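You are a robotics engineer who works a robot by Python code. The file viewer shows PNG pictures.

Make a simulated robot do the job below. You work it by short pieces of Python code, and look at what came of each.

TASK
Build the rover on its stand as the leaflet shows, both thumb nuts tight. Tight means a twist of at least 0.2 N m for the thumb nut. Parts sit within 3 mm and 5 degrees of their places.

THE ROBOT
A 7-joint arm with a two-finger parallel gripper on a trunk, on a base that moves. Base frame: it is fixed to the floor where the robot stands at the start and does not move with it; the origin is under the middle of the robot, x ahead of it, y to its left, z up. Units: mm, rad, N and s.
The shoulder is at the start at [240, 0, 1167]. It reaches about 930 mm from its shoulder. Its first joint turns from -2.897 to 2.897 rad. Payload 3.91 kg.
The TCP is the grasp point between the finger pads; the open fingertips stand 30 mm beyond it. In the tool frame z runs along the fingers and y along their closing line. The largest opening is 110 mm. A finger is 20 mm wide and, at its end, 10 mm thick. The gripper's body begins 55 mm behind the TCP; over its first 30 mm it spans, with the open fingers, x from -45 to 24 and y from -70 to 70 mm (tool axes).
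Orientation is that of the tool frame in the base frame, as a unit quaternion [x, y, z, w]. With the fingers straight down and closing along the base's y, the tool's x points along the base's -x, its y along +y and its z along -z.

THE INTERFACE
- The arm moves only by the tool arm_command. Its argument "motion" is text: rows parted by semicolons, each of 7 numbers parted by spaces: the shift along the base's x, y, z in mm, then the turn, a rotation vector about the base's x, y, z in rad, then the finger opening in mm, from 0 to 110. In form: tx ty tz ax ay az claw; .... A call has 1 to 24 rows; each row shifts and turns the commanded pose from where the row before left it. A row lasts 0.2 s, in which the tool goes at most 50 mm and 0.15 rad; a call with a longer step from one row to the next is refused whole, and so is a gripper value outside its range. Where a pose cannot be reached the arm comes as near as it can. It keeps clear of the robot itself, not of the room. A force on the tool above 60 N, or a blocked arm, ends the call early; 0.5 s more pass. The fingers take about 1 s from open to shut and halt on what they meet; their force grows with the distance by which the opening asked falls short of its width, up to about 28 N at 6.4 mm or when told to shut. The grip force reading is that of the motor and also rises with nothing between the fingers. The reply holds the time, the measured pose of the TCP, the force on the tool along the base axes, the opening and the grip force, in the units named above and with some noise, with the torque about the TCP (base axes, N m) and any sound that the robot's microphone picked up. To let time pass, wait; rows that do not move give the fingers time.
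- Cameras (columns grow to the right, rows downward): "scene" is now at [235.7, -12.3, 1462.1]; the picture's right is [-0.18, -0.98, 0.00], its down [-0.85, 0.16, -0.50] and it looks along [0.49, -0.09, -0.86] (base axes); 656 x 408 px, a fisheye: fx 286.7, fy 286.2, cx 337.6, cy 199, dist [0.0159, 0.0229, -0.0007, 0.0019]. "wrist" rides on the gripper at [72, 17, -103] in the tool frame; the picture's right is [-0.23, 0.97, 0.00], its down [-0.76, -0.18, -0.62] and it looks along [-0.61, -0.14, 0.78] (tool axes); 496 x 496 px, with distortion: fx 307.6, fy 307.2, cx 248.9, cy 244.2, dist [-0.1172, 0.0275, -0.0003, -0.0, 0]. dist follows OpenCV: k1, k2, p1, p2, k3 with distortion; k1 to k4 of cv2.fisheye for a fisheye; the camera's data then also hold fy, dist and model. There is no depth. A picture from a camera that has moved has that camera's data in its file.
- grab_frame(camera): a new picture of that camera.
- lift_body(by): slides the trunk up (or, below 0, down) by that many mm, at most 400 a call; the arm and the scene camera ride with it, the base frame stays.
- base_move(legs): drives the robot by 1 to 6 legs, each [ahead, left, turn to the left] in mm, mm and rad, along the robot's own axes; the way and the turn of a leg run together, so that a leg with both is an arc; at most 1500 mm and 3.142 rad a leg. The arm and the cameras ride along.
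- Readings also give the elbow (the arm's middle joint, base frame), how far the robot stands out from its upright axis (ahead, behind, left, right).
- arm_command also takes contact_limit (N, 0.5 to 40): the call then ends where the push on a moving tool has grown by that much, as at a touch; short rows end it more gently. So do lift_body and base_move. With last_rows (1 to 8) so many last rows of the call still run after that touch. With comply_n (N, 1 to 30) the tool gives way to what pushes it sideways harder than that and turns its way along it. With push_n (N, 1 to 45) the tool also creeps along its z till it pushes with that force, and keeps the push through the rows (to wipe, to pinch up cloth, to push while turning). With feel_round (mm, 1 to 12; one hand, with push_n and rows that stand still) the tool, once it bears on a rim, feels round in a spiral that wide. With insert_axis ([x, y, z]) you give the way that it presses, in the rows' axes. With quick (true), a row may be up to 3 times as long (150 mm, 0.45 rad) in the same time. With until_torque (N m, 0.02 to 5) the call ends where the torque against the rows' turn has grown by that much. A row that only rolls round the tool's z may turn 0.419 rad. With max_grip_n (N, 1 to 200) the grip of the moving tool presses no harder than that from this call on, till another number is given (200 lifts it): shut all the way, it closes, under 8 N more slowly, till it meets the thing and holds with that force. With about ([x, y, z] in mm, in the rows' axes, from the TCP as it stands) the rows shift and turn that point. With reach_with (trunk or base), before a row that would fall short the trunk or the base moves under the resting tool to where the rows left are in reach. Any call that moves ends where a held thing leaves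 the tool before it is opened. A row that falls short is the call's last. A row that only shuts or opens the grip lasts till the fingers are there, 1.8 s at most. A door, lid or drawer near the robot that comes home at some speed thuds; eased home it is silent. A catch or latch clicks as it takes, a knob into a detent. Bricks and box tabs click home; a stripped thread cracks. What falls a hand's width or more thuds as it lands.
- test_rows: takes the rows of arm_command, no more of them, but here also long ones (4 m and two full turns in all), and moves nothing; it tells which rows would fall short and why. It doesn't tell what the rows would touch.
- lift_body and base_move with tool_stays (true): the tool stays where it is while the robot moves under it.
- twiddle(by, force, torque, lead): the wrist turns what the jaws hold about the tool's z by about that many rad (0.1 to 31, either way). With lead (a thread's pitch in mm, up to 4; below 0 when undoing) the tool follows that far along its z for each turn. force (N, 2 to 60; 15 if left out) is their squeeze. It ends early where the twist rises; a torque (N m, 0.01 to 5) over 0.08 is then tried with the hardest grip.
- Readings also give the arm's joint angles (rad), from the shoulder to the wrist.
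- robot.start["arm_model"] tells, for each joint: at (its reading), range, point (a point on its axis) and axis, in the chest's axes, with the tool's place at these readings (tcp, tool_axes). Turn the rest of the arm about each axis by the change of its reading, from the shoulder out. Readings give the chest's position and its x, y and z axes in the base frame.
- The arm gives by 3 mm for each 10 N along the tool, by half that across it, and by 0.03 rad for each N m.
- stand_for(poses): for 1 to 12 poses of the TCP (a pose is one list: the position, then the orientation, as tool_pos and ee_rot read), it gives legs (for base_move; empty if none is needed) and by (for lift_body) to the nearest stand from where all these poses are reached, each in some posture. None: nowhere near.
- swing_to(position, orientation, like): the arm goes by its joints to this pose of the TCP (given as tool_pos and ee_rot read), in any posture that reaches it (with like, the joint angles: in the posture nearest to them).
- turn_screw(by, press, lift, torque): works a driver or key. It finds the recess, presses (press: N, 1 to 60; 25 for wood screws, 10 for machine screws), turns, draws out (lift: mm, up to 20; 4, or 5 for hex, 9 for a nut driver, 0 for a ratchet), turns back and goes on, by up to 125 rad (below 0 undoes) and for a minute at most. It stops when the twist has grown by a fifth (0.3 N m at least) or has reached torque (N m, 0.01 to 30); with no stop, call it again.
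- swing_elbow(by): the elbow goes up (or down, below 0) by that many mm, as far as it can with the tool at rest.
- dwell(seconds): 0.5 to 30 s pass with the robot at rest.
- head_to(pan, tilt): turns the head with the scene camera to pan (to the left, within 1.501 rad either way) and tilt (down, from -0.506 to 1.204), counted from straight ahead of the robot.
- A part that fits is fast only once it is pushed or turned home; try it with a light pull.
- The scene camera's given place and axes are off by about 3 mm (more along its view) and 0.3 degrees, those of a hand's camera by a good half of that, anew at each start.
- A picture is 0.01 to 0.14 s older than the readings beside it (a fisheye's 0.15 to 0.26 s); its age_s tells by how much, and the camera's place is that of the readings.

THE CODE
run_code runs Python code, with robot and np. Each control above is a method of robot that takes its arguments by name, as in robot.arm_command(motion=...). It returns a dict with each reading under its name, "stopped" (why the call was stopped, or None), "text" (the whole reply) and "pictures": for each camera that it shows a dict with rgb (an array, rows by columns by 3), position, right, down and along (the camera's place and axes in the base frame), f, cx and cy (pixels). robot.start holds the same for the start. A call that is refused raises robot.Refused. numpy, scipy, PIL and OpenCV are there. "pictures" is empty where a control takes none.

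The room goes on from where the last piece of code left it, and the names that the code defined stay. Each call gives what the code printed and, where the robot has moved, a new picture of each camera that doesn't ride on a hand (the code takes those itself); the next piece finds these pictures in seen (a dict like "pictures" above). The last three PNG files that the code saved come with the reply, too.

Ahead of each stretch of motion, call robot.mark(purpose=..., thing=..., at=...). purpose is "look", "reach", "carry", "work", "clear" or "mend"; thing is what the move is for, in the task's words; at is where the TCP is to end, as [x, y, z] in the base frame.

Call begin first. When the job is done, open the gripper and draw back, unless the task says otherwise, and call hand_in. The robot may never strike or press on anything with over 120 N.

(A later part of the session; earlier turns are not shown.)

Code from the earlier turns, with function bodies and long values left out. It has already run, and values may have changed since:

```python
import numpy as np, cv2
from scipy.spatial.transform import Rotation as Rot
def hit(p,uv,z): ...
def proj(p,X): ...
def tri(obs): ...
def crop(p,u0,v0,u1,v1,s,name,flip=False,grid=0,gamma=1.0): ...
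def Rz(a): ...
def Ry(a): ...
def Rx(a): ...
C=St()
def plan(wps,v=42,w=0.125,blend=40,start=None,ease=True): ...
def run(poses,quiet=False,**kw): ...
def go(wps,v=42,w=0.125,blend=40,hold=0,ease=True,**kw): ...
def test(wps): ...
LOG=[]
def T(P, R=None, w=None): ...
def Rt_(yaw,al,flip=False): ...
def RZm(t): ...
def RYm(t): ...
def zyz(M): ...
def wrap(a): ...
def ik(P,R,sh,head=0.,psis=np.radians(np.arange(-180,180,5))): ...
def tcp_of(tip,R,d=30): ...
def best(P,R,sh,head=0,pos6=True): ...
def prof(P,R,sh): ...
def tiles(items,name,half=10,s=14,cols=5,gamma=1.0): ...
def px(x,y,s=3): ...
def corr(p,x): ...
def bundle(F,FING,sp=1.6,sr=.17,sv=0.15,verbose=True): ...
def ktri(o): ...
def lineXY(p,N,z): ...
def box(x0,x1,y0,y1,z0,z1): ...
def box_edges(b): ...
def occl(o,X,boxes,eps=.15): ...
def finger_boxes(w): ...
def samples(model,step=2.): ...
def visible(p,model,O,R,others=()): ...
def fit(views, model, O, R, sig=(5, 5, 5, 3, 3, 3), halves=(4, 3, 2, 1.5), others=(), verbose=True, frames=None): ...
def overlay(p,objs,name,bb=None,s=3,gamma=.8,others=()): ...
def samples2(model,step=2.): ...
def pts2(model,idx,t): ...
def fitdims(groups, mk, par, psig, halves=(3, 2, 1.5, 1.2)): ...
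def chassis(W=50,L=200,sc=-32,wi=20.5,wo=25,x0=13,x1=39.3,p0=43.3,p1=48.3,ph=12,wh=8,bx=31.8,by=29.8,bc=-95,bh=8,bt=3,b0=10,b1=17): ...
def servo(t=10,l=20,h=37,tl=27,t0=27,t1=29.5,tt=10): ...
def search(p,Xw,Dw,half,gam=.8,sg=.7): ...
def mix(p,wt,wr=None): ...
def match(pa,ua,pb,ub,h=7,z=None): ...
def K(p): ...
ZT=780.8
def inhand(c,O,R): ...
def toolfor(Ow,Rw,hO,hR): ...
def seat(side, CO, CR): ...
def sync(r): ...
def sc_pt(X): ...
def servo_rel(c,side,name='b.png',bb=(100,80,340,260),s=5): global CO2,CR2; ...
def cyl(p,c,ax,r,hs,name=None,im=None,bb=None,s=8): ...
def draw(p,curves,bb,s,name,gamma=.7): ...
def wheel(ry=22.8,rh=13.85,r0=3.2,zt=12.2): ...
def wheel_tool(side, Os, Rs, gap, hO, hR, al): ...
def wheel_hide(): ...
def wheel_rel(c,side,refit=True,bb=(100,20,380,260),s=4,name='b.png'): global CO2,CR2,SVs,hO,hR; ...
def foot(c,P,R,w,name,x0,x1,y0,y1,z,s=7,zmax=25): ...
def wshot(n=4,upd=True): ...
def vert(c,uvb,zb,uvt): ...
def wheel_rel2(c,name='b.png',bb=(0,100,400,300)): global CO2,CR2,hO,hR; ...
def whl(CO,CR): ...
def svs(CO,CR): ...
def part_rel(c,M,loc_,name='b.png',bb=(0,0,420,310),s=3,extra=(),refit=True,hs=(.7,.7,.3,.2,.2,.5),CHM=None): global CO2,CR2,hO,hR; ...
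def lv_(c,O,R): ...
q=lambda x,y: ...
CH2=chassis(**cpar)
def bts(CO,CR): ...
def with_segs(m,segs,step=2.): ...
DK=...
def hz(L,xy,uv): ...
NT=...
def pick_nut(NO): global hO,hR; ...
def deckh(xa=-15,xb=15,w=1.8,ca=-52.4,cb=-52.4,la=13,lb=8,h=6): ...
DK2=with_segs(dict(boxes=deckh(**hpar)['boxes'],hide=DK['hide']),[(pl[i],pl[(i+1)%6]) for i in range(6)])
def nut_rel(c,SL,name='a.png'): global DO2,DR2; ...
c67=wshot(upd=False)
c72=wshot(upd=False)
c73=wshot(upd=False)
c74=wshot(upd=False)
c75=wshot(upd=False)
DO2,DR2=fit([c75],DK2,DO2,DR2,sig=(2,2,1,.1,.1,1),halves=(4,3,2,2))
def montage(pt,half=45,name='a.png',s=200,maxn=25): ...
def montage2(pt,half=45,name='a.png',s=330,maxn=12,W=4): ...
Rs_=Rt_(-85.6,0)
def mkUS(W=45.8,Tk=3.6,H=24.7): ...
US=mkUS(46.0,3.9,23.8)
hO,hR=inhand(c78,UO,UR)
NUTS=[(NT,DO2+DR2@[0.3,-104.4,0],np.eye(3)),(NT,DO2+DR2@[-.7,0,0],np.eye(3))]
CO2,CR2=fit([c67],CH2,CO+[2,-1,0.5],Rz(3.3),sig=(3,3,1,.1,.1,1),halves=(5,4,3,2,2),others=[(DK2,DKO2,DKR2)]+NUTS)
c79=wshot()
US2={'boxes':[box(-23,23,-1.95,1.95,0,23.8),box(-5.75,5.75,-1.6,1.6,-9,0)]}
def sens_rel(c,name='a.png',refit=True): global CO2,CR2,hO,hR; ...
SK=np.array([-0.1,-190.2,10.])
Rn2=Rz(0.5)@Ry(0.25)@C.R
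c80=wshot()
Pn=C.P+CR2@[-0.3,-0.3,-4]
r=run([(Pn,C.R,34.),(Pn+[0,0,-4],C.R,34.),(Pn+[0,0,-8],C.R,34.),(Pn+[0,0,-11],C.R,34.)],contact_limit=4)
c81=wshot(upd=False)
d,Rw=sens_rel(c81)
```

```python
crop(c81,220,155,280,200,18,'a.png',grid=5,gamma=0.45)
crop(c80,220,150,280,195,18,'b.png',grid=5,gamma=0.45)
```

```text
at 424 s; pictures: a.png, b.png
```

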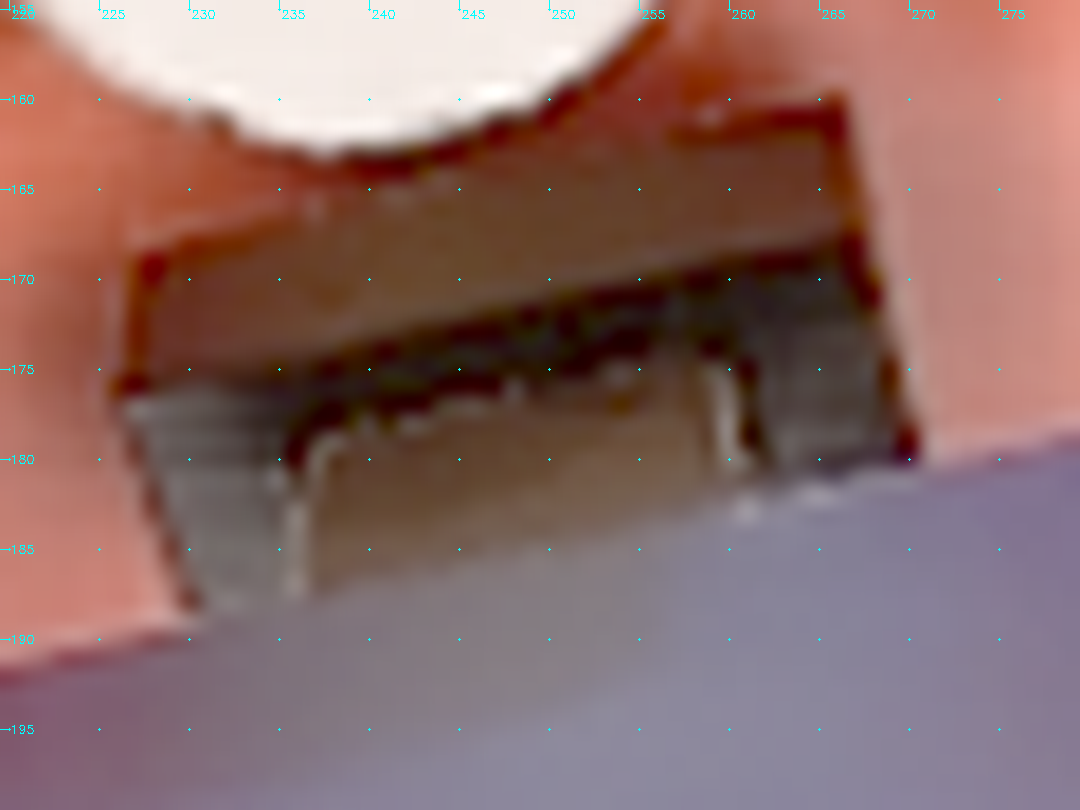

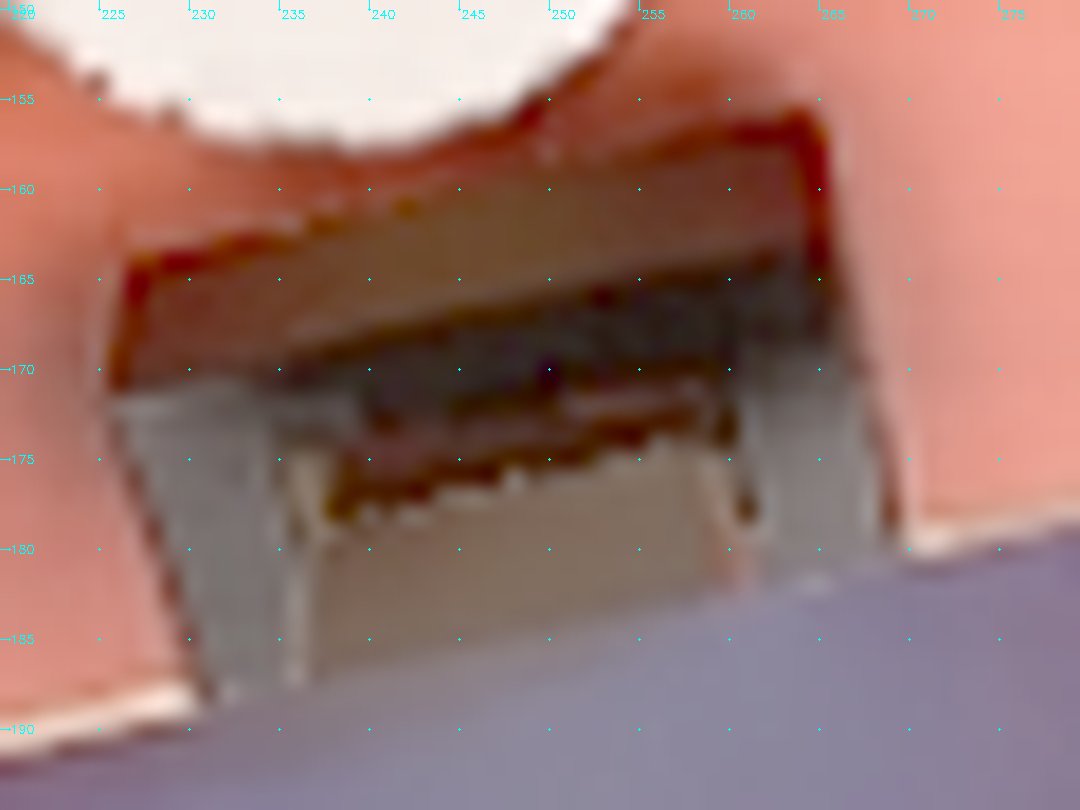

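```python
Pn=C.P+CR2@[0.15,-1.5,0.3]
r=run([(Pn,C.R,34.),(Pn,C.R,34.),(Pn+[0,0,-2],C.R,34.),(Pn+[0,0,-4],C.R,34.),(Pn+[0,0,-6.5],C.R,34.),(Pn+[0,0,-9],C.R,34.)],contact_limit=4)
print([l for l in r['text'].split('\n') if 'heard' in l or 'sound' in l])
c82=wshot(upd=False);d,Rw=sens_rel(c82)
crop(c82,220,155,280,200,18,'b.png',grid=5,gamma=0.45)
```

```text
t 425.9 P [609.2  30.4 852.6] err [-1.15  0.89 -0.1 ] rot err [ 0.08 -0.08  0.  ] F [0.9, -0.3, 0.7] T [-0.17, -0.15, -0.01] w 44.9 g 28.0 
  q [0.436, 1.768, -2.016, 2.215, -1.676, 1.105, 0.131] elbow [635.2, -289.2, 1225.1] chest z 1169.1 stopped None
   ["joints allow a turn about the tool's z of: [2.967, -3.142]", 'heard: snap']
['heard: snap']
est [609.75  29.66 852.41] est-cmd [-0.6   0.14 -0.29] [ 0.05 -0.08 -0.04] | cam [ 0.68 -0.65 -0.39] read [-0.55  0.74  0.19] fk [-0.19 -0.03  0.07]
fit [609.6   29.02 818.09] shift [-0.08 -0.1  -0.09 -0.03 -0.04  0.02] sd [0.09 0.15 0.25 0.25 0.25 0.21] n 82 rms 0.46
fit [597.51 219.58 808.8 ] shift [ 0.15 -0.05 -0.37 -0.12 -0.01  0.05] sd [0.24 0.09 0.41 0.14 0.16 0.08] n 123 rms 0.52
pcb bottom rel socket [-0.62 -0.78 -1.59] tab end [ -0.54  -0.76 -10.59] [ 0.16 -0.48  0.05]
at 426 s; pictures: scene, a.png, b.png
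```

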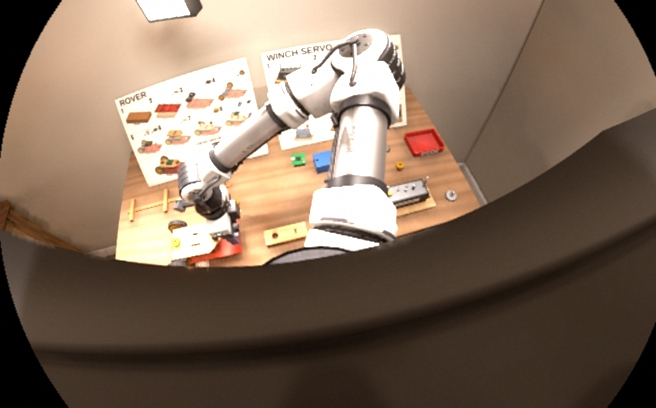

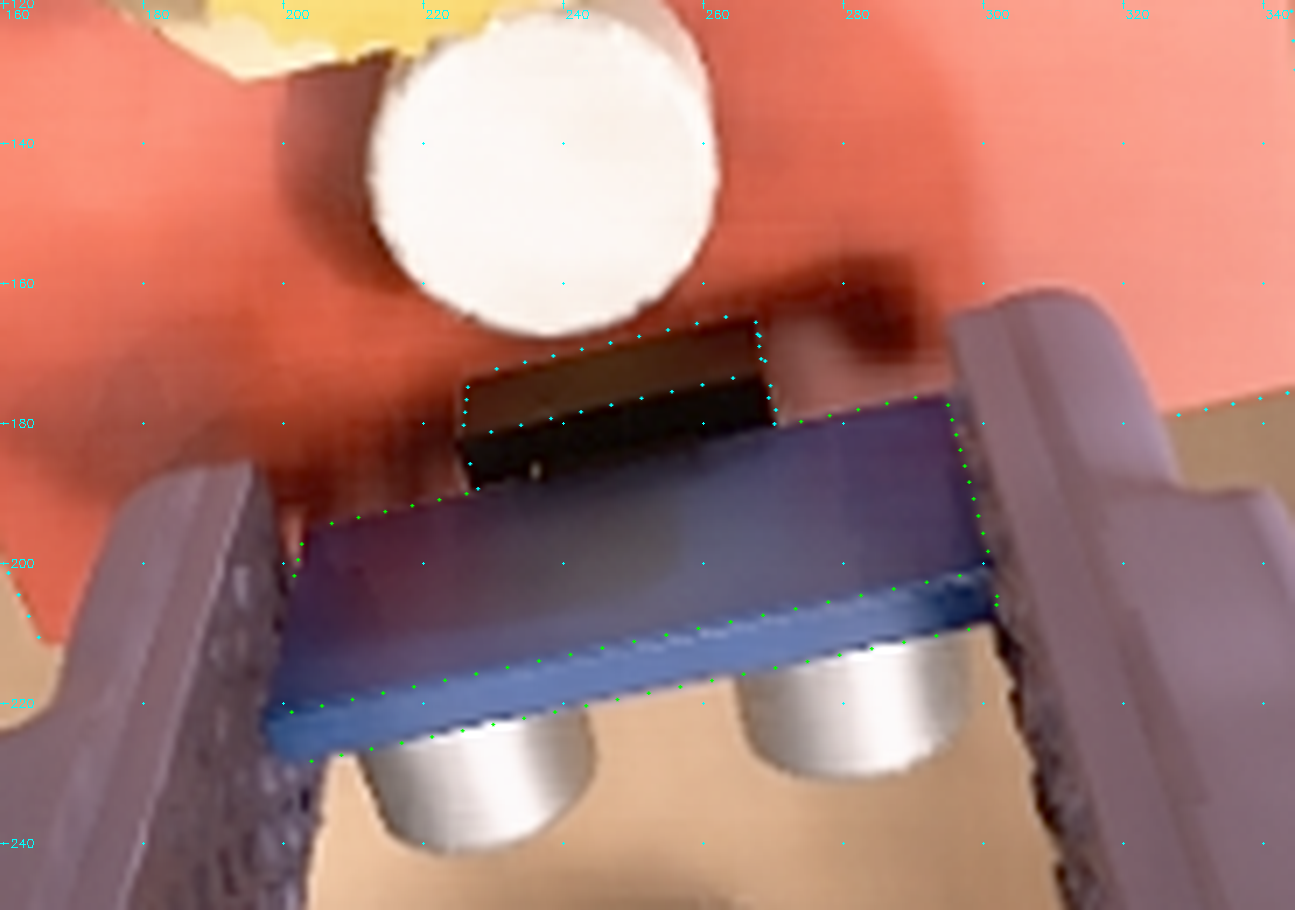

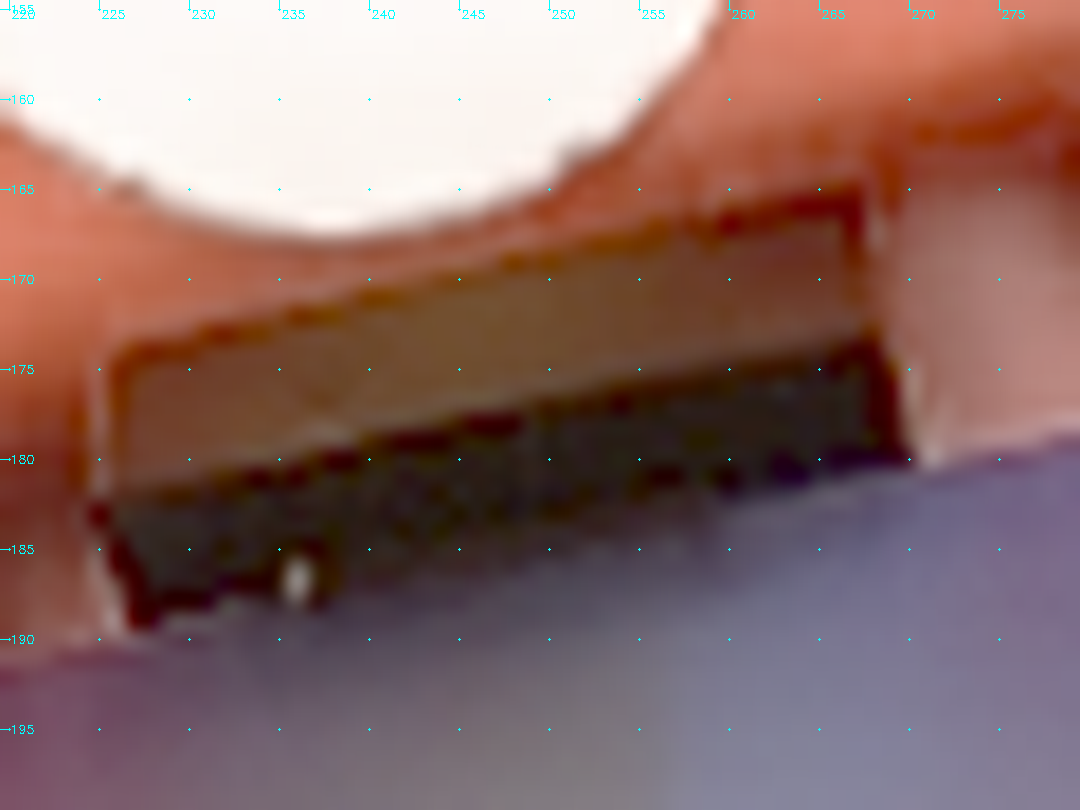

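```python
for i,nm in ((17,'a.png'),(24,'b.png'),(25,'c.png')):
    q=K(LOG[i]);u=np.ravel(proj(q,np.array([[833,-157,790.]])));u0,v0=int(u[0]-55),int(u[1]-40);print(i,u0,v0,q['position'])
    crop(q,u0,v0,u0+110,v0+80,10,nm,grid=10,gamma=0.6)
```

```text
17 204 117 [612.26 -77.11 912.41]
24 35 151 [653.54 -22.43 889.36]
25 25 206 [661.57 -20.96 845.01]
at 426 s; pictures: a.png, b.png, c.png
```

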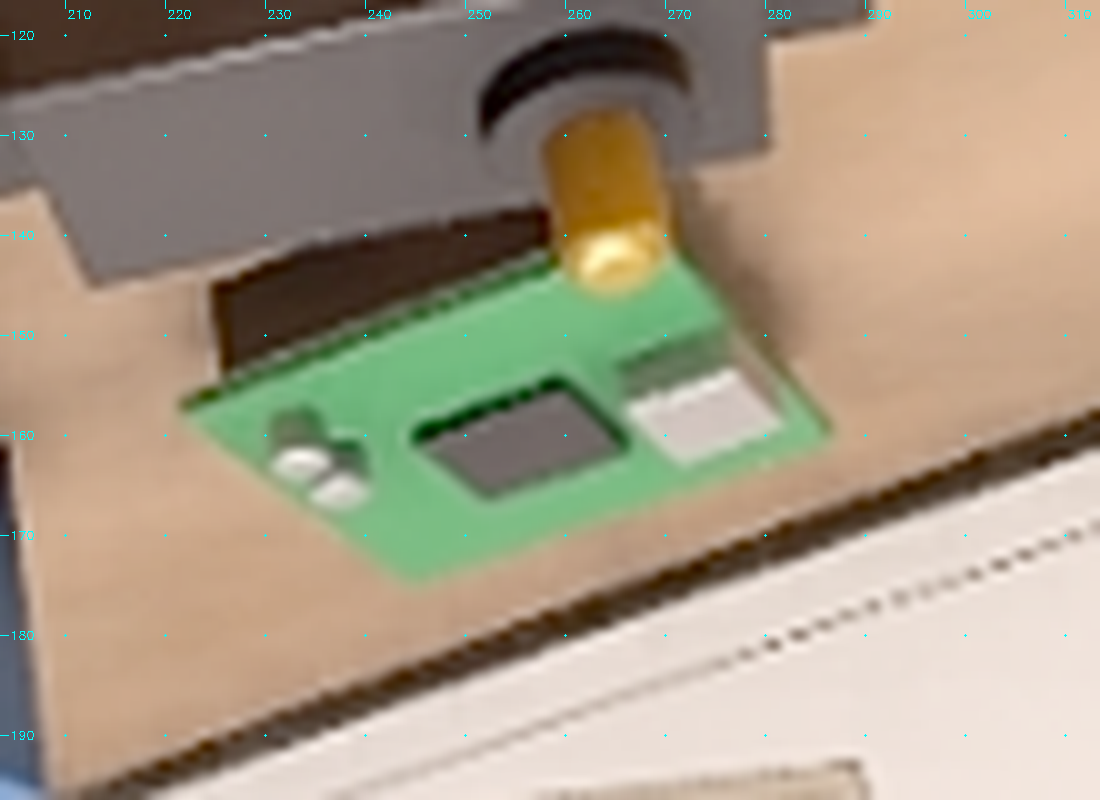

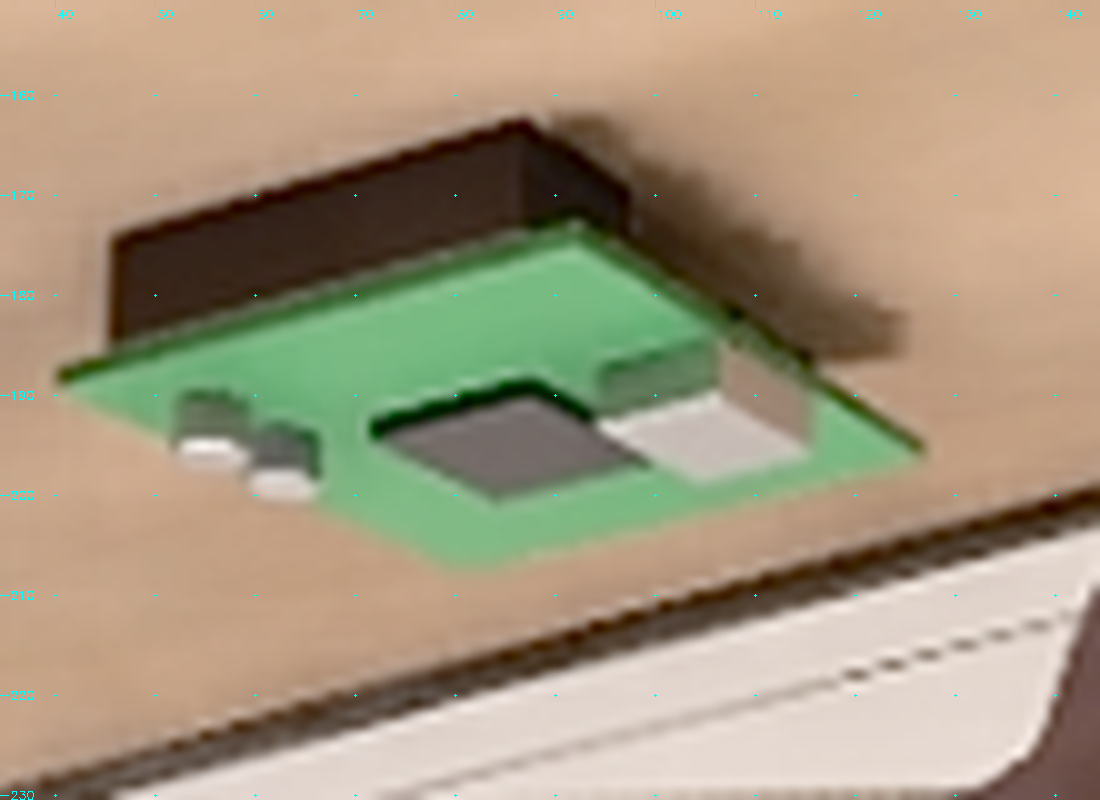

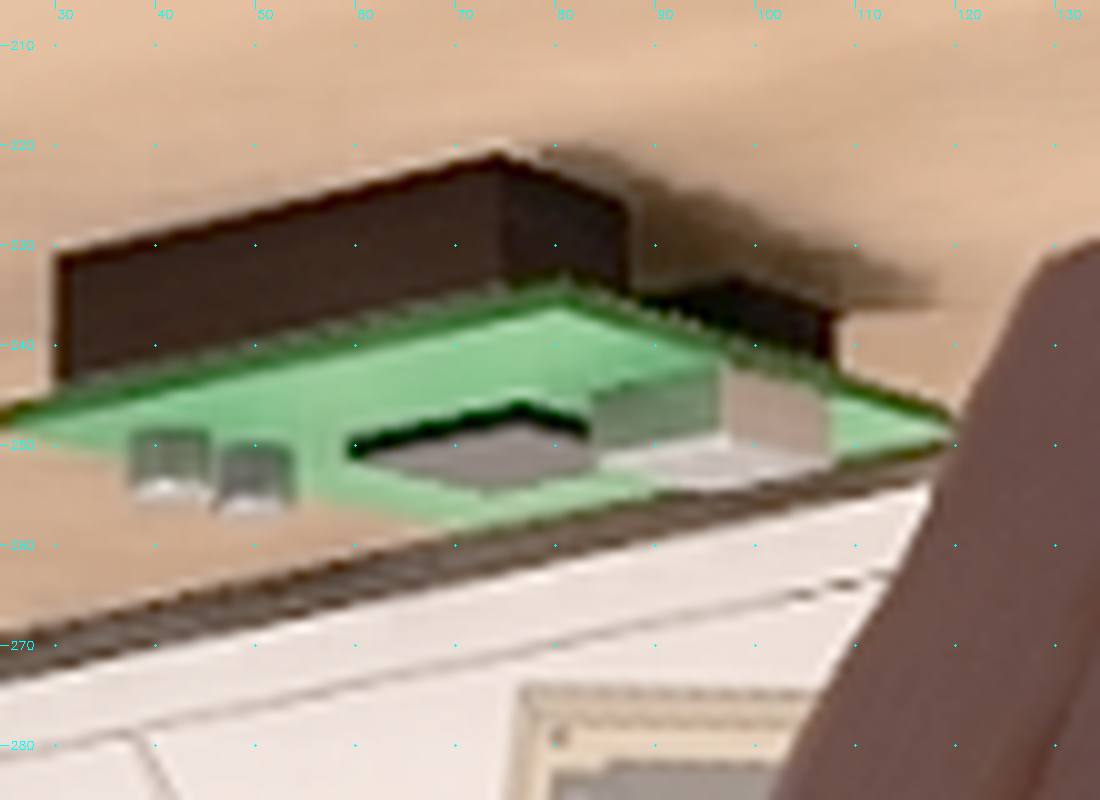

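```python
q17,q24,q25=K(LOG[17]),K(LOG[24]),K(LOG[25])
print('block near-right bottom',hit(q24,[86.8,162.2],ZT),hit(q25,[74.5,220.3],ZT))
print('block near-left bottom',hit(q24,[45.3,174],ZT),hit(q25,[29.8,231],ZT),hit(q17,[224.5,144.7],ZT))
print('block inner-right bottom',hit(q24,[97.3,168.8],ZT),hit(q25,[87.2,225.6],ZT))
print('far block',hit(q25,[98,233],ZT),hit(q25,[108.2,236.8],ZT))
print('pcb top near-left',tri([(q17,(221.5,157.7)),(q24,(40.3,189.3))]))
print('pcb top far-left',tri([(q17,(244.7,175.2)),(q24,(80.5,208))]))
print('pcb top far-right',tri([(q17,(286.8,160.5)),(q24,(127,196.3)),(q25,(121,249))]))
print('pcb top near-right',tri([(q24,(92,174.5)),(q25,(81,235.8))]))
```

```text
block near-right bottom [ 811.17 -143.48  780.8 ] [ 810.63 -142.81  780.8 ]
block near-left bottom [ 810.82 -176.73  780.8 ] [ 810.97 -176.6   780.8 ] [ 810.57 -176.25  780.8 ]
block inner-right bottom [ 821.87 -143.23  780.8 ] [ 823.23 -143.64  780.8 ]
far block [ 840.82 -148.47  780.8 ] [ 853.25 -148.92  780.8 ]
pcb top near-left (array([ 810.71, -180.54,  791.07]), [0.15, 0.15])
pcb top far-left (array([ 851.03, -180.32,  792.11]), [0.01, 0.01])
pcb top far-right (array([ 852.75, -139.29,  791.31]), [0.28, 0.31, 0.57])
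pcb top near-right (array([ 811.25, -139.3 ,  790.8 ]), [0.26, 0.26])
at 426 s; pictures: none, as the robot has not moved
```

```python
def mkBD(W=42.,L=41.4,h=9.,H=10.6,bw=12.,l1=33.4,l2=23.6):
    return {'boxes':[box(-W/2,W/2,-L/2,L/2,h,H),box(-15-bw/2,-15+bw/2,-l1/2,l1/2,0,h),box(15-bw/2,15+bw/2,-l2/2,l2/2,0,h)]}
BD=mkBD();BD['hide']=[box(-6,6,9,21,10.6,16.5)]
BO,BR=fit([q17,q24,q25],BD,[831.8,-159.9,ZT],np.eye(3),sig=(2,2,.3,.1,.1,2),halves=(3,2,1.5));print(np.degrees(Rot.from_matrix(BR).as_rotvec()))
Rb_=Rt_(-90,0)
P0,R0=C.P.copy(),C.R.copy()
wp=[(P0+[0,0,48],R0,56),([812,-143,885],Rb_,54),([831.8,-159.9,838],Rb_,54)]
test(wp+[([831.8,-159.9,812],Rb_)])
robot.mark(purpose="clear", thing="ultrasonic sensor", at=[float(P0[0]),float(P0[1]),900.])
r=run([(P0,R0,56.)])
robot.mark(purpose="reach", thing="green board", at=[831.8,-159.9,812.6])
r=go(wp,v=42,blend=25,hold=1)
c83=wshot()
BO,BR=fit([c83],BD,BO,BR,sig=(3,3,.3,.1,.1,2),halves=(5,3,2));print(np.degrees(Rot.from_matrix(BR).as_rotvec()))
overlay(c83,[(BD,BO,BR)],'a.png',bb=(160,110,340,250),s=7)
```

```text
fit [ 831.42 -159.72  780.95] shift [-0.38  0.18  0.15 -0.08  0.02 -0.35] sd [0.16 0.11 0.07 0.08 0.07 0.21] n 379 rms 0.70
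[-0.08  0.02 -0.35]
every row is in reach
t 426.6 P [609.6  29.4 851.8] err [-0.75 -0.11 -0.9 ] rot err [-0.16 -0.17 -0.08] F [0.0, -0.4, -0.4] T [0.02, 0.0, 0.0] w 55.8 g 0.2 
  q [0.431, 1.768, -2.019, 2.215, -1.679, 1.107, 0.136] elbow [636.0, -287.2, 1226.5] chest z 1169.0 stopped None
   ['mean force: [0.28, -0.4, 1.65]', "joints allow a turn about the tool's z of: [2.967, -3.142]"]
t 429.2 P [ 829.5 -159.8  835.5] err [-2.3  0.1 -2.5] rot err [-0.16 -0.   -0.  ] F [-0.1, 0.2, 0.2] T [0.02, -0.01, -0.04] w 54.0 g 0.0 
  q [0.724, 1.689, -2.021, 1.63, -1.47, 1.119, -0.717] elbow [591.4, -383.7, 1196.3] chest z 1169.1 stopped None
   ["joints allow a turn about the tool's z of: [3.84, -2.269]"]
est [ 829.65 -159.37  836.48] est-cmd [-2.15  0.53 -1.52] [-0.12  0.02  0.03] | cam [-0.43  0.46  0.04] read [-0.15 -0.43 -0.98] fk [-0.04  0.08  0.3 ]
fit [ 833.54 -158.42  780.52] shift [ 2.12  1.3  -0.42 -0.   -0.    0.17] sd [0.05 0.1  0.2  0.1  0.1  0.16] n 100 rms 0.53
[-0.08  0.02 -0.18]
at 429 s; pictures: scene, a.png
```

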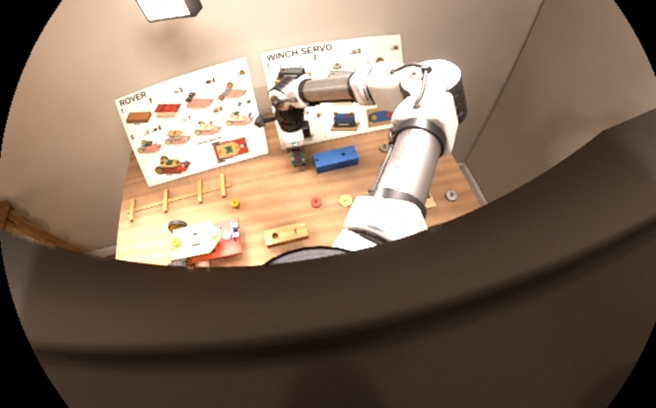

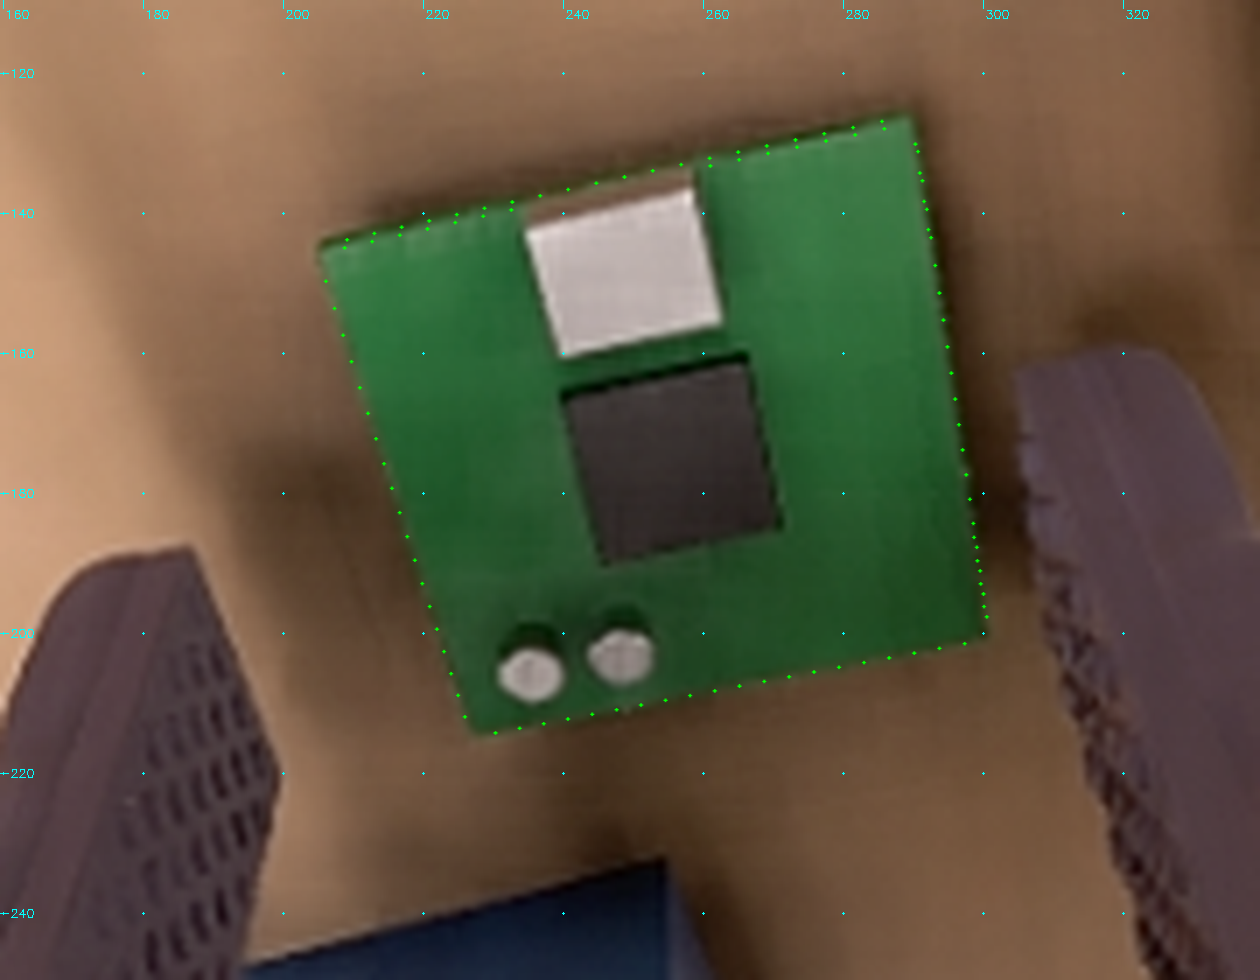

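```python
Rb_=Rt_(-90.2,0)
gb=tcp_of([BO[0],BO[1],ZT+3.3],Rb_,29.3)
r=go([T(gb,Rb_,50)],v=14,hold=1)
c84=wshot();BO,BR=fit([c84],BD,BO,BR,sig=(3,3,.5,.1,.1,1),halves=(5,3,2))
dd=c84['Pt']+c84['Rt'][:,2]*29.3-BO;print('tip rel board',dd)
Pc=C.P+([0,0,2.8]-dd)*[.85,.85,.6];Rc=C.R.copy()
r=run([(Pc,Rc,50.),(Pc,Rc,46.),(Pc,Rc,30.),(Pc,Rc,30.),(Pc,Rc,30.)])
c85=wshot();BO,BR=fit([c85],BD,BO,BR,sig=(3,3,1,.3,.3,1),halves=(4,3,2));hO,hR=inhand(c85,BO,BR);print('in hand',hO,np.degrees(Rot.from_matrix(BR).as_rotvec()))
overlay(c85,[(BD,BO,BR)],'a.png',bb=(160,120,340,260),s=7)
```

```text
t 430.3 P [ 835.  -157.5  815. ] err [-0.69  1.46  0.08] rot err [-0.28  0.19  0.39] F [0.2, 0.5, 0.2] T [-0.02, 0.03, 0.01] w 50.8 g 0.1 
  q [0.698, 1.648, -2.047, 1.583, -1.491, 1.098, -0.724] elbow [597.0, -371.0, 1182.7] chest z 1169.0 stopped None
   ["joints allow a turn about the tool's z of: [3.84, -2.269]"]
est [ 835.24 -157.35  813.91] est-cmd [-0.45  1.6  -1.01] [-0.21  0.13  0.27] | cam [ 1.05  0.85 -0.37] read [-0.24 -0.15  1.09] fk [-0.59 -0.14 -0.64]
fit [ 833.85 -159.34  780.67] shift [ 0.31 -0.92  0.15  0.01  0.    0.1 ] sd [0.04 0.11 0.18 0.09 0.1  0.14] n 102 rms 0.64
tip rel board [1.34 1.94 3.93]
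t 431.8 P [ 833.4 -159.8  814. ] err [-1.16  0.8  -0.24] rot err [-0.28  0.02  0.39] F [-0.1, 0.3, -0.5] T [-0.03, -0.01, -0.02] w 41.5 g 27.6 
  q [0.703, 1.649, -2.047, 1.59, -1.492, 1.096, -0.724] elbow [594.3, -375.3, 1180.6] chest z 1169.0 stopped None
   ['mean force: [0.13, 0.0, -0.16]', "joints allow a turn about the tool's z of: [3.84, -2.269]"]
est [ 833.07 -159.11  813.79] est-cmd [-1.49  1.49 -0.45] [-0.16  0.08  0.32] | cam [-0.75 -0.47  0.21] read [ 0.33 -0.69  0.21] fk [-0.02  1.   -0.35]
fit [ 833.26 -158.58  780.87] shift [-0.59  0.76  0.19 -0.04 -0.07  0.82] sd [0.06 0.14 0.22 0.23 0.26 0.17] n 102 rms 0.71
in hand [ 0.55  0.22 32.92] [-0.11 -0.05  0.74]
at 432 s; pictures: scene, a.png
```

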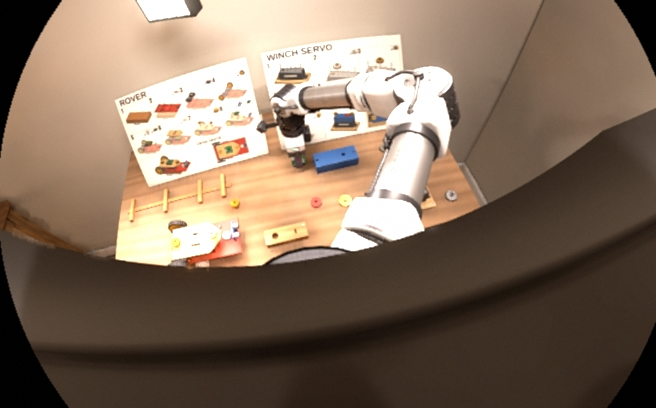

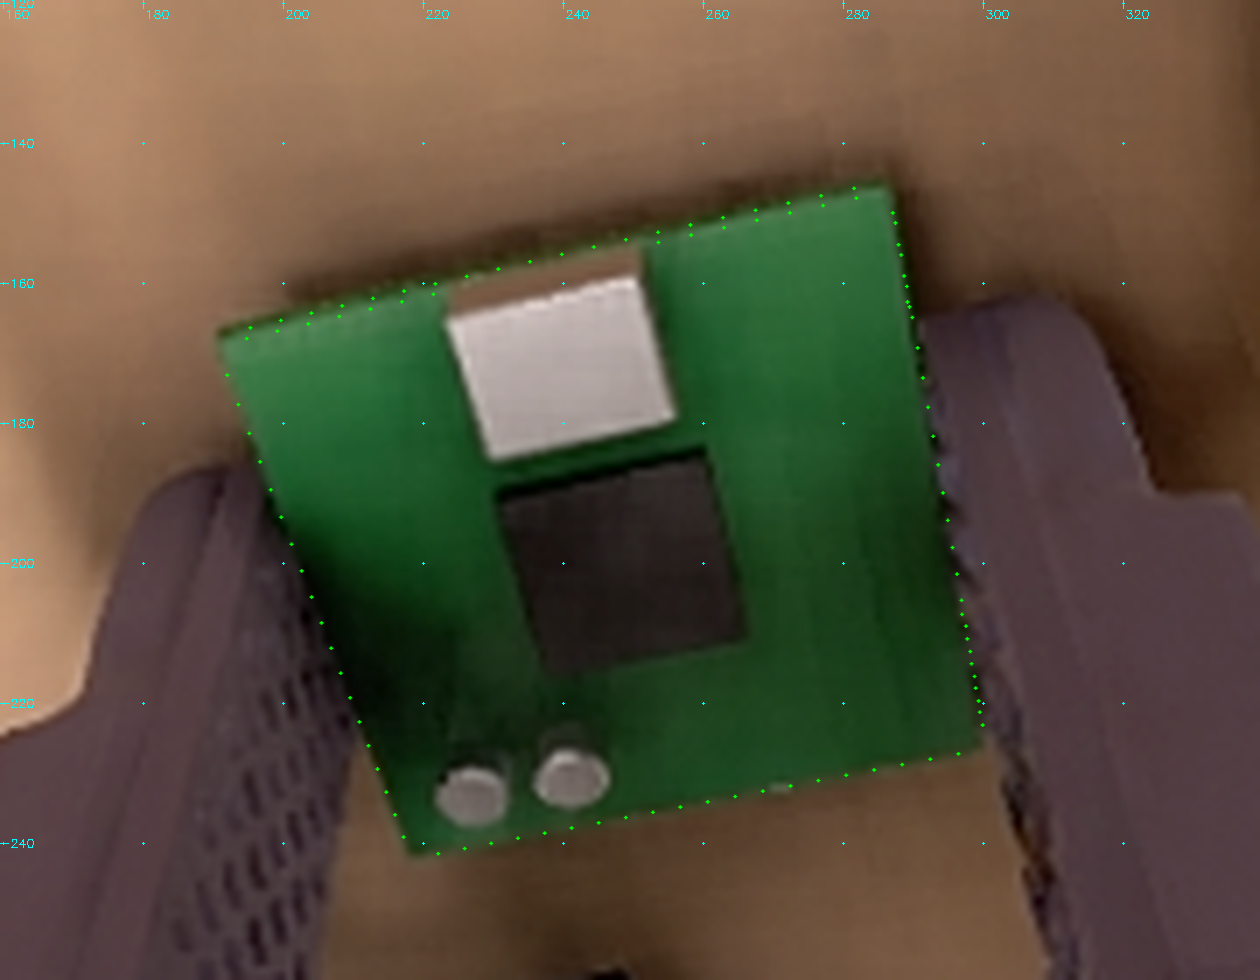

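```python
print(DK2['boxes'])
HD={'boxes':[box(-17,-13,-12.7,12.7,0,7),box(13,17,-7.8,7.8,0,7)]}
for c in (c73,c74,c75,c67,c72):
    D_,DR_=fit([c],DK,DO2,DR2,sig=(2,2,1,.1,.1,1),halves=(4,3,2,2),others=NUTS,verbose=False)
    try:
        H_,HR_=fit([c],HD,D_+DR_@[0,-53,0],DR_,sig=(2,2,.1,.05,.05,.1),halves=(3,2,1.5),others=NUTS,verbose=False)
        print(D_,np.degrees(np.arctan2(DR_[1,0],DR_[0,0])),(H_-D_)@DR_)
    except Exception as e: print(e)
def mkHD(a=15.,w=4.,l1=25.4,l2=15.6,h=7.,b2=0.): return {'boxes':[box(-a-w/2,-a+w/2,-l1/2,l1/2,0,h),box(a-w/2,a+w/2,b2-l2/2,b2+l2/2,0,h)]}
par,pp=fitdims([([c],DO2+DR2@[0,-53,0],DR2,(2,2,.3,.1,.1,1)) for c in (c73,c74,c75)],mkHD,dict(a=15.,w=4.,l1=25.4,l2=15.6,h=7.,b2=0.),1.0)
overlay(c73,[(mkHD(**par),*pp[0])],'a.png')
```

```text
[array([[-17.01, -65.72,   0.  ],
       [-13.01, -40.3 ,   6.97]]), array([[ 12.99, -60.79,   0.  ],
       [ 16.99, -45.19,   6.97]])]
[599.77 186.06 834.69] 3.4427566499014963 [ -0.1  -53.08  -0.  ]
[600.55 186.52 835.97] 3.152123703275392 [ -0.21 -52.5   -0.05]
[600.12 186.97 835.  ] 2.8774818517933034 [ -0.06 -52.85  -0.05]
[600.65 186.3  835.81] 2.995272366650407 [ -0.34 -52.74  -0.01]
[599.41 187.27 835.08] 2.9828656934674904 [  0.17 -53.26  -0.  ]
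{'a': 15.01, 'w': 3.99, 'l1': 25.82, 'l2': 15.84, 'h': 6.59, 'b2': -0.03} rms 0.29
[602.81 133.19 834.78] [-0.01 -0.12  3.56]
[602.77 133.92 835.2 ] [-0.01 -0.08  3.23]
[602.54 134.23 834.78] [-0.   -0.12  3.  ]
at 432 s; pictures: a.png
```

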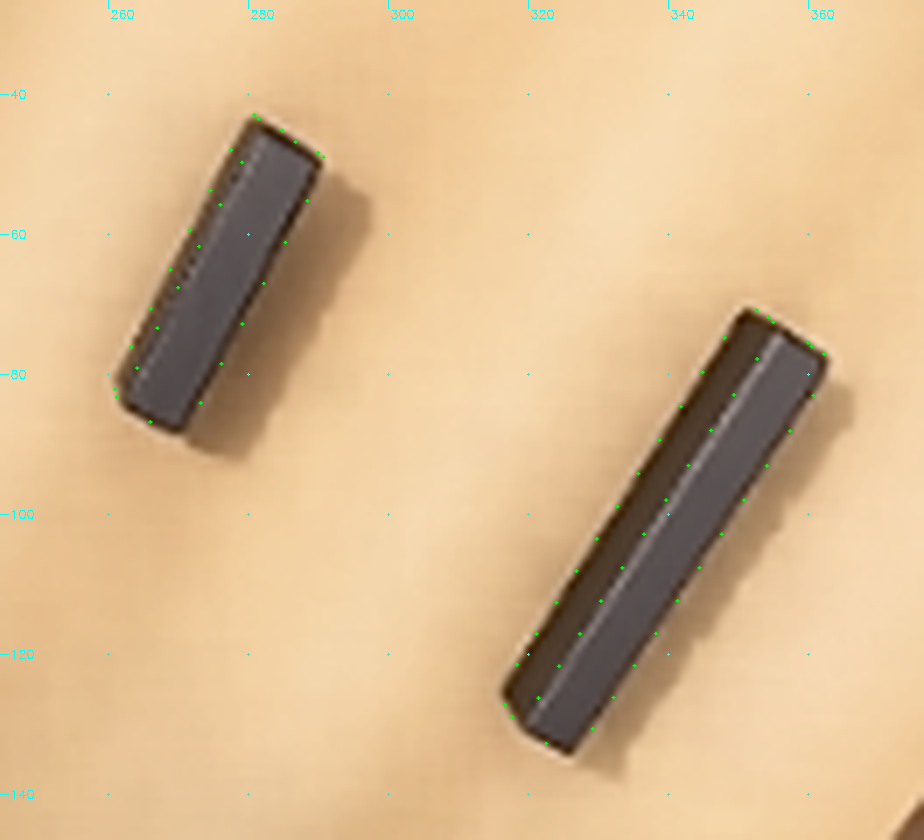

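```python
HL=np.array([-0.1,-52.9,0.])
seat=DO2+DR2@HL
Pg,Rg=toolfor(seat,Rz(3.1),hO,hR);print(Pg,np.degrees(Rot.from_matrix(Rg@Rs_.T).as_rotvec()))
robot.mark(purpose="carry", thing="green board", at=[float(v) for v in Pg])
w1=(Pg+[0,0,17.5],C.dR.T@Rg,30.)
ps=plan([(C.P+[-6,6,84],None,30.),(w1[0]+[8,-10,14],w1[1],30.),w1],42,.125,35,ease=True)
for p in ps: print(np.round(p[0]))
r=run(ps+[ps[-1]])
def bd_rel(c,name='a.png',refit=True):
    global DO2,DR2,hO,hR,NUTS
    Ow,Rw=c['Pt']+c['Rt']@hO,c['Rt']@hR
    if refit: Ow,Rw=fit([c],BD,Ow,Rw,sig=(.7,.7,.3,.3,.3,.5),halves=(3,2,2));hO,hR=inhand(c,Ow,Rw)
    NUTS=[(NT,DO2+DR2@[0.3,-104.4,0],np.eye(3)),(NT,DO2+DR2@[-.7,0,0],np.eye(3))]
    DO2,DR2=fit([c],DK2,DO2,DR2,sig=(2,2,1,.1,.1,.4),halves=(4,3,2,2),others=[(BD,Ow,Rw)]+NUTS)
    d=(Ow-DO2)@DR2-HL;print('board rel seat',d,np.degrees(Rot.from_matrix(Rw@DR2.T).as_rotvec()))
    overlay(c,[(BD,Ow,Rw),(DK2,DO2,DR2)],name,bb=(90,0,400,280),s=4,gamma=.8,others=NUTS);return d,Rw
c86=wshot();d,Rw=bd_rel(c86)
```

```text
[602.5  133.63 867.84] [ 0.06  0.11 -1.95]
[ 833. -159.  830.]
[ 831. -157.  862.]
[ 819. -143.  894.]
[ 795. -112.  898.]
[771. -81. 899.]
[746. -50. 899.]
[722. -18. 899.]
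[697.  13. 899.]
[673.  44. 899.]
[648.  75. 899.]
[624. 107. 899.]
[608. 127. 894.]
[602. 134. 885.]
t 434.8 P [603.5 134.8 885.3] err [ 1.    1.17 -0.04] rot err [-0.22 -0.03 -0.35] F [0.1, 0.4, 0.5] T [-0.01, 0.03, 0.02] w 41.5 g 28.0 
  q [0.168, 1.778, -1.927, 2.046, -1.541, 1.162, 0.23] elbow [656.5, -195.4, 1233.0] chest z 1169.0 stopped None
   ["joints allow a turn about the tool's z of: [2.793, -3.142]"]
est [603.3  134.8  884.77] est-cmd [ 0.81  1.17 -0.56] [-0.17  0.01 -0.25] | cam [0.9  0.39 0.84] read [0.2  0.   0.53] fk [-0.54 -0.03 -0.96]
fit [603.55 135.72 852.19] shift [ 0.06  0.34  0.34 -0.66 -0.27  0.07] sd [0.06 0.12 0.19 0.21 0.25 0.16] n 98 rms 0.79
fit [599.81 187.22 834.57] shift [-0.29  0.16 -0.34 -0.13 -0.01  0.19] sd [0.04 0.03 0.12 0.07 0.1  0.05] n 139 rms 0.35
board rel seat [ 1.14  1.24 17.49] [-0.53 -0.23 -0.43]
at 435 s; pictures: scene, a.png
```

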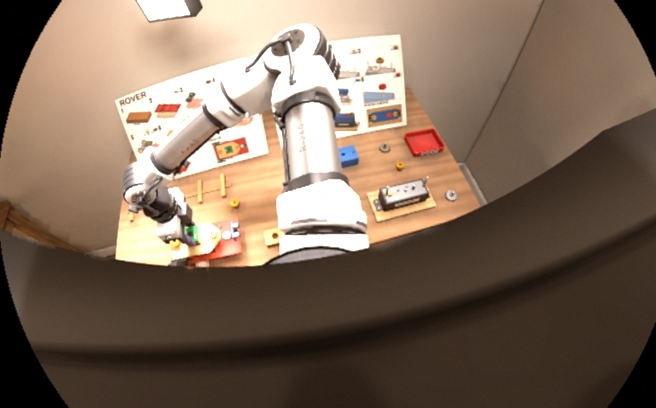

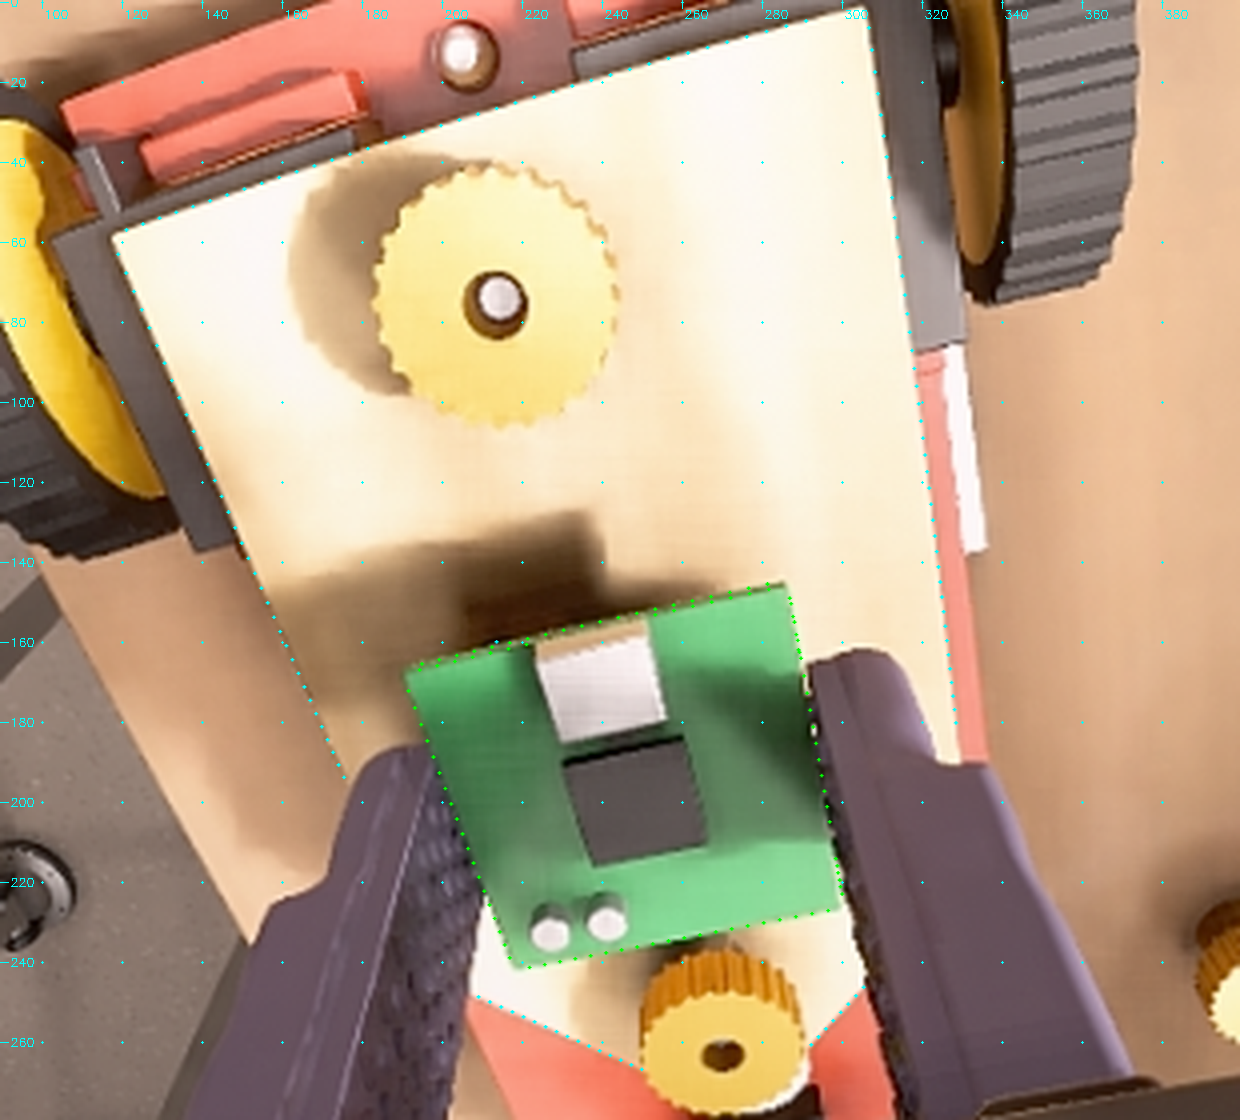

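```python
hO2,hR2=hO.copy(),hR.copy()
hO1,hR1=inhand(c85,BO,BR)
hO=(hO1+hO2)/2;hR=hR1
Pn=C.P+DR2@([0,0,9.]-np.array([1.1,1.05,17.3]));Rn2=Rz(0.45)@Rx(0.2)@C.R
r=go([(Pn,Rn2,30.)],v=7,hold=1)
c87=wshot();d,Rw=bd_rel(c87,refit=False)
```

```text
t 435.7 P [601.3 133.6 877.4] err [-0.17  1.1   0.36] rot err [ 0.15 -0.1   0.17] F [-0.4, -0.3, -0.7] T [0.01, -0.01, -0.02] w 41.5 g 28.0 
  q [0.168, 1.766, -1.943, 2.053, -1.567, 1.145, 0.227] elbow [654.7, -193.0, 1225.8] chest z 1169.0 stopped None
   ["joints allow a turn about the tool's z of: [2.793, -3.142]"]
est [600.99 133.78 876.41] est-cmd [-0.48  1.28 -0.63] [ 0.08 -0.09  0.25] | cam [0.64 0.34 0.56] read [ 0.31 -0.18  0.99] fk [-0.68  0.14 -1.09]
fit [599.77 187.48 834.93] shift [-0.04  0.27  0.36 -0.08  0.   -0.02] sd [0.04 0.03 0.11 0.07 0.1  0.05] n 130 rms 0.30
board rel seat [-1.18  0.17  8.53] [ 0.65 -0.04  0.47]
at 436 s; pictures: scene, a.png
```

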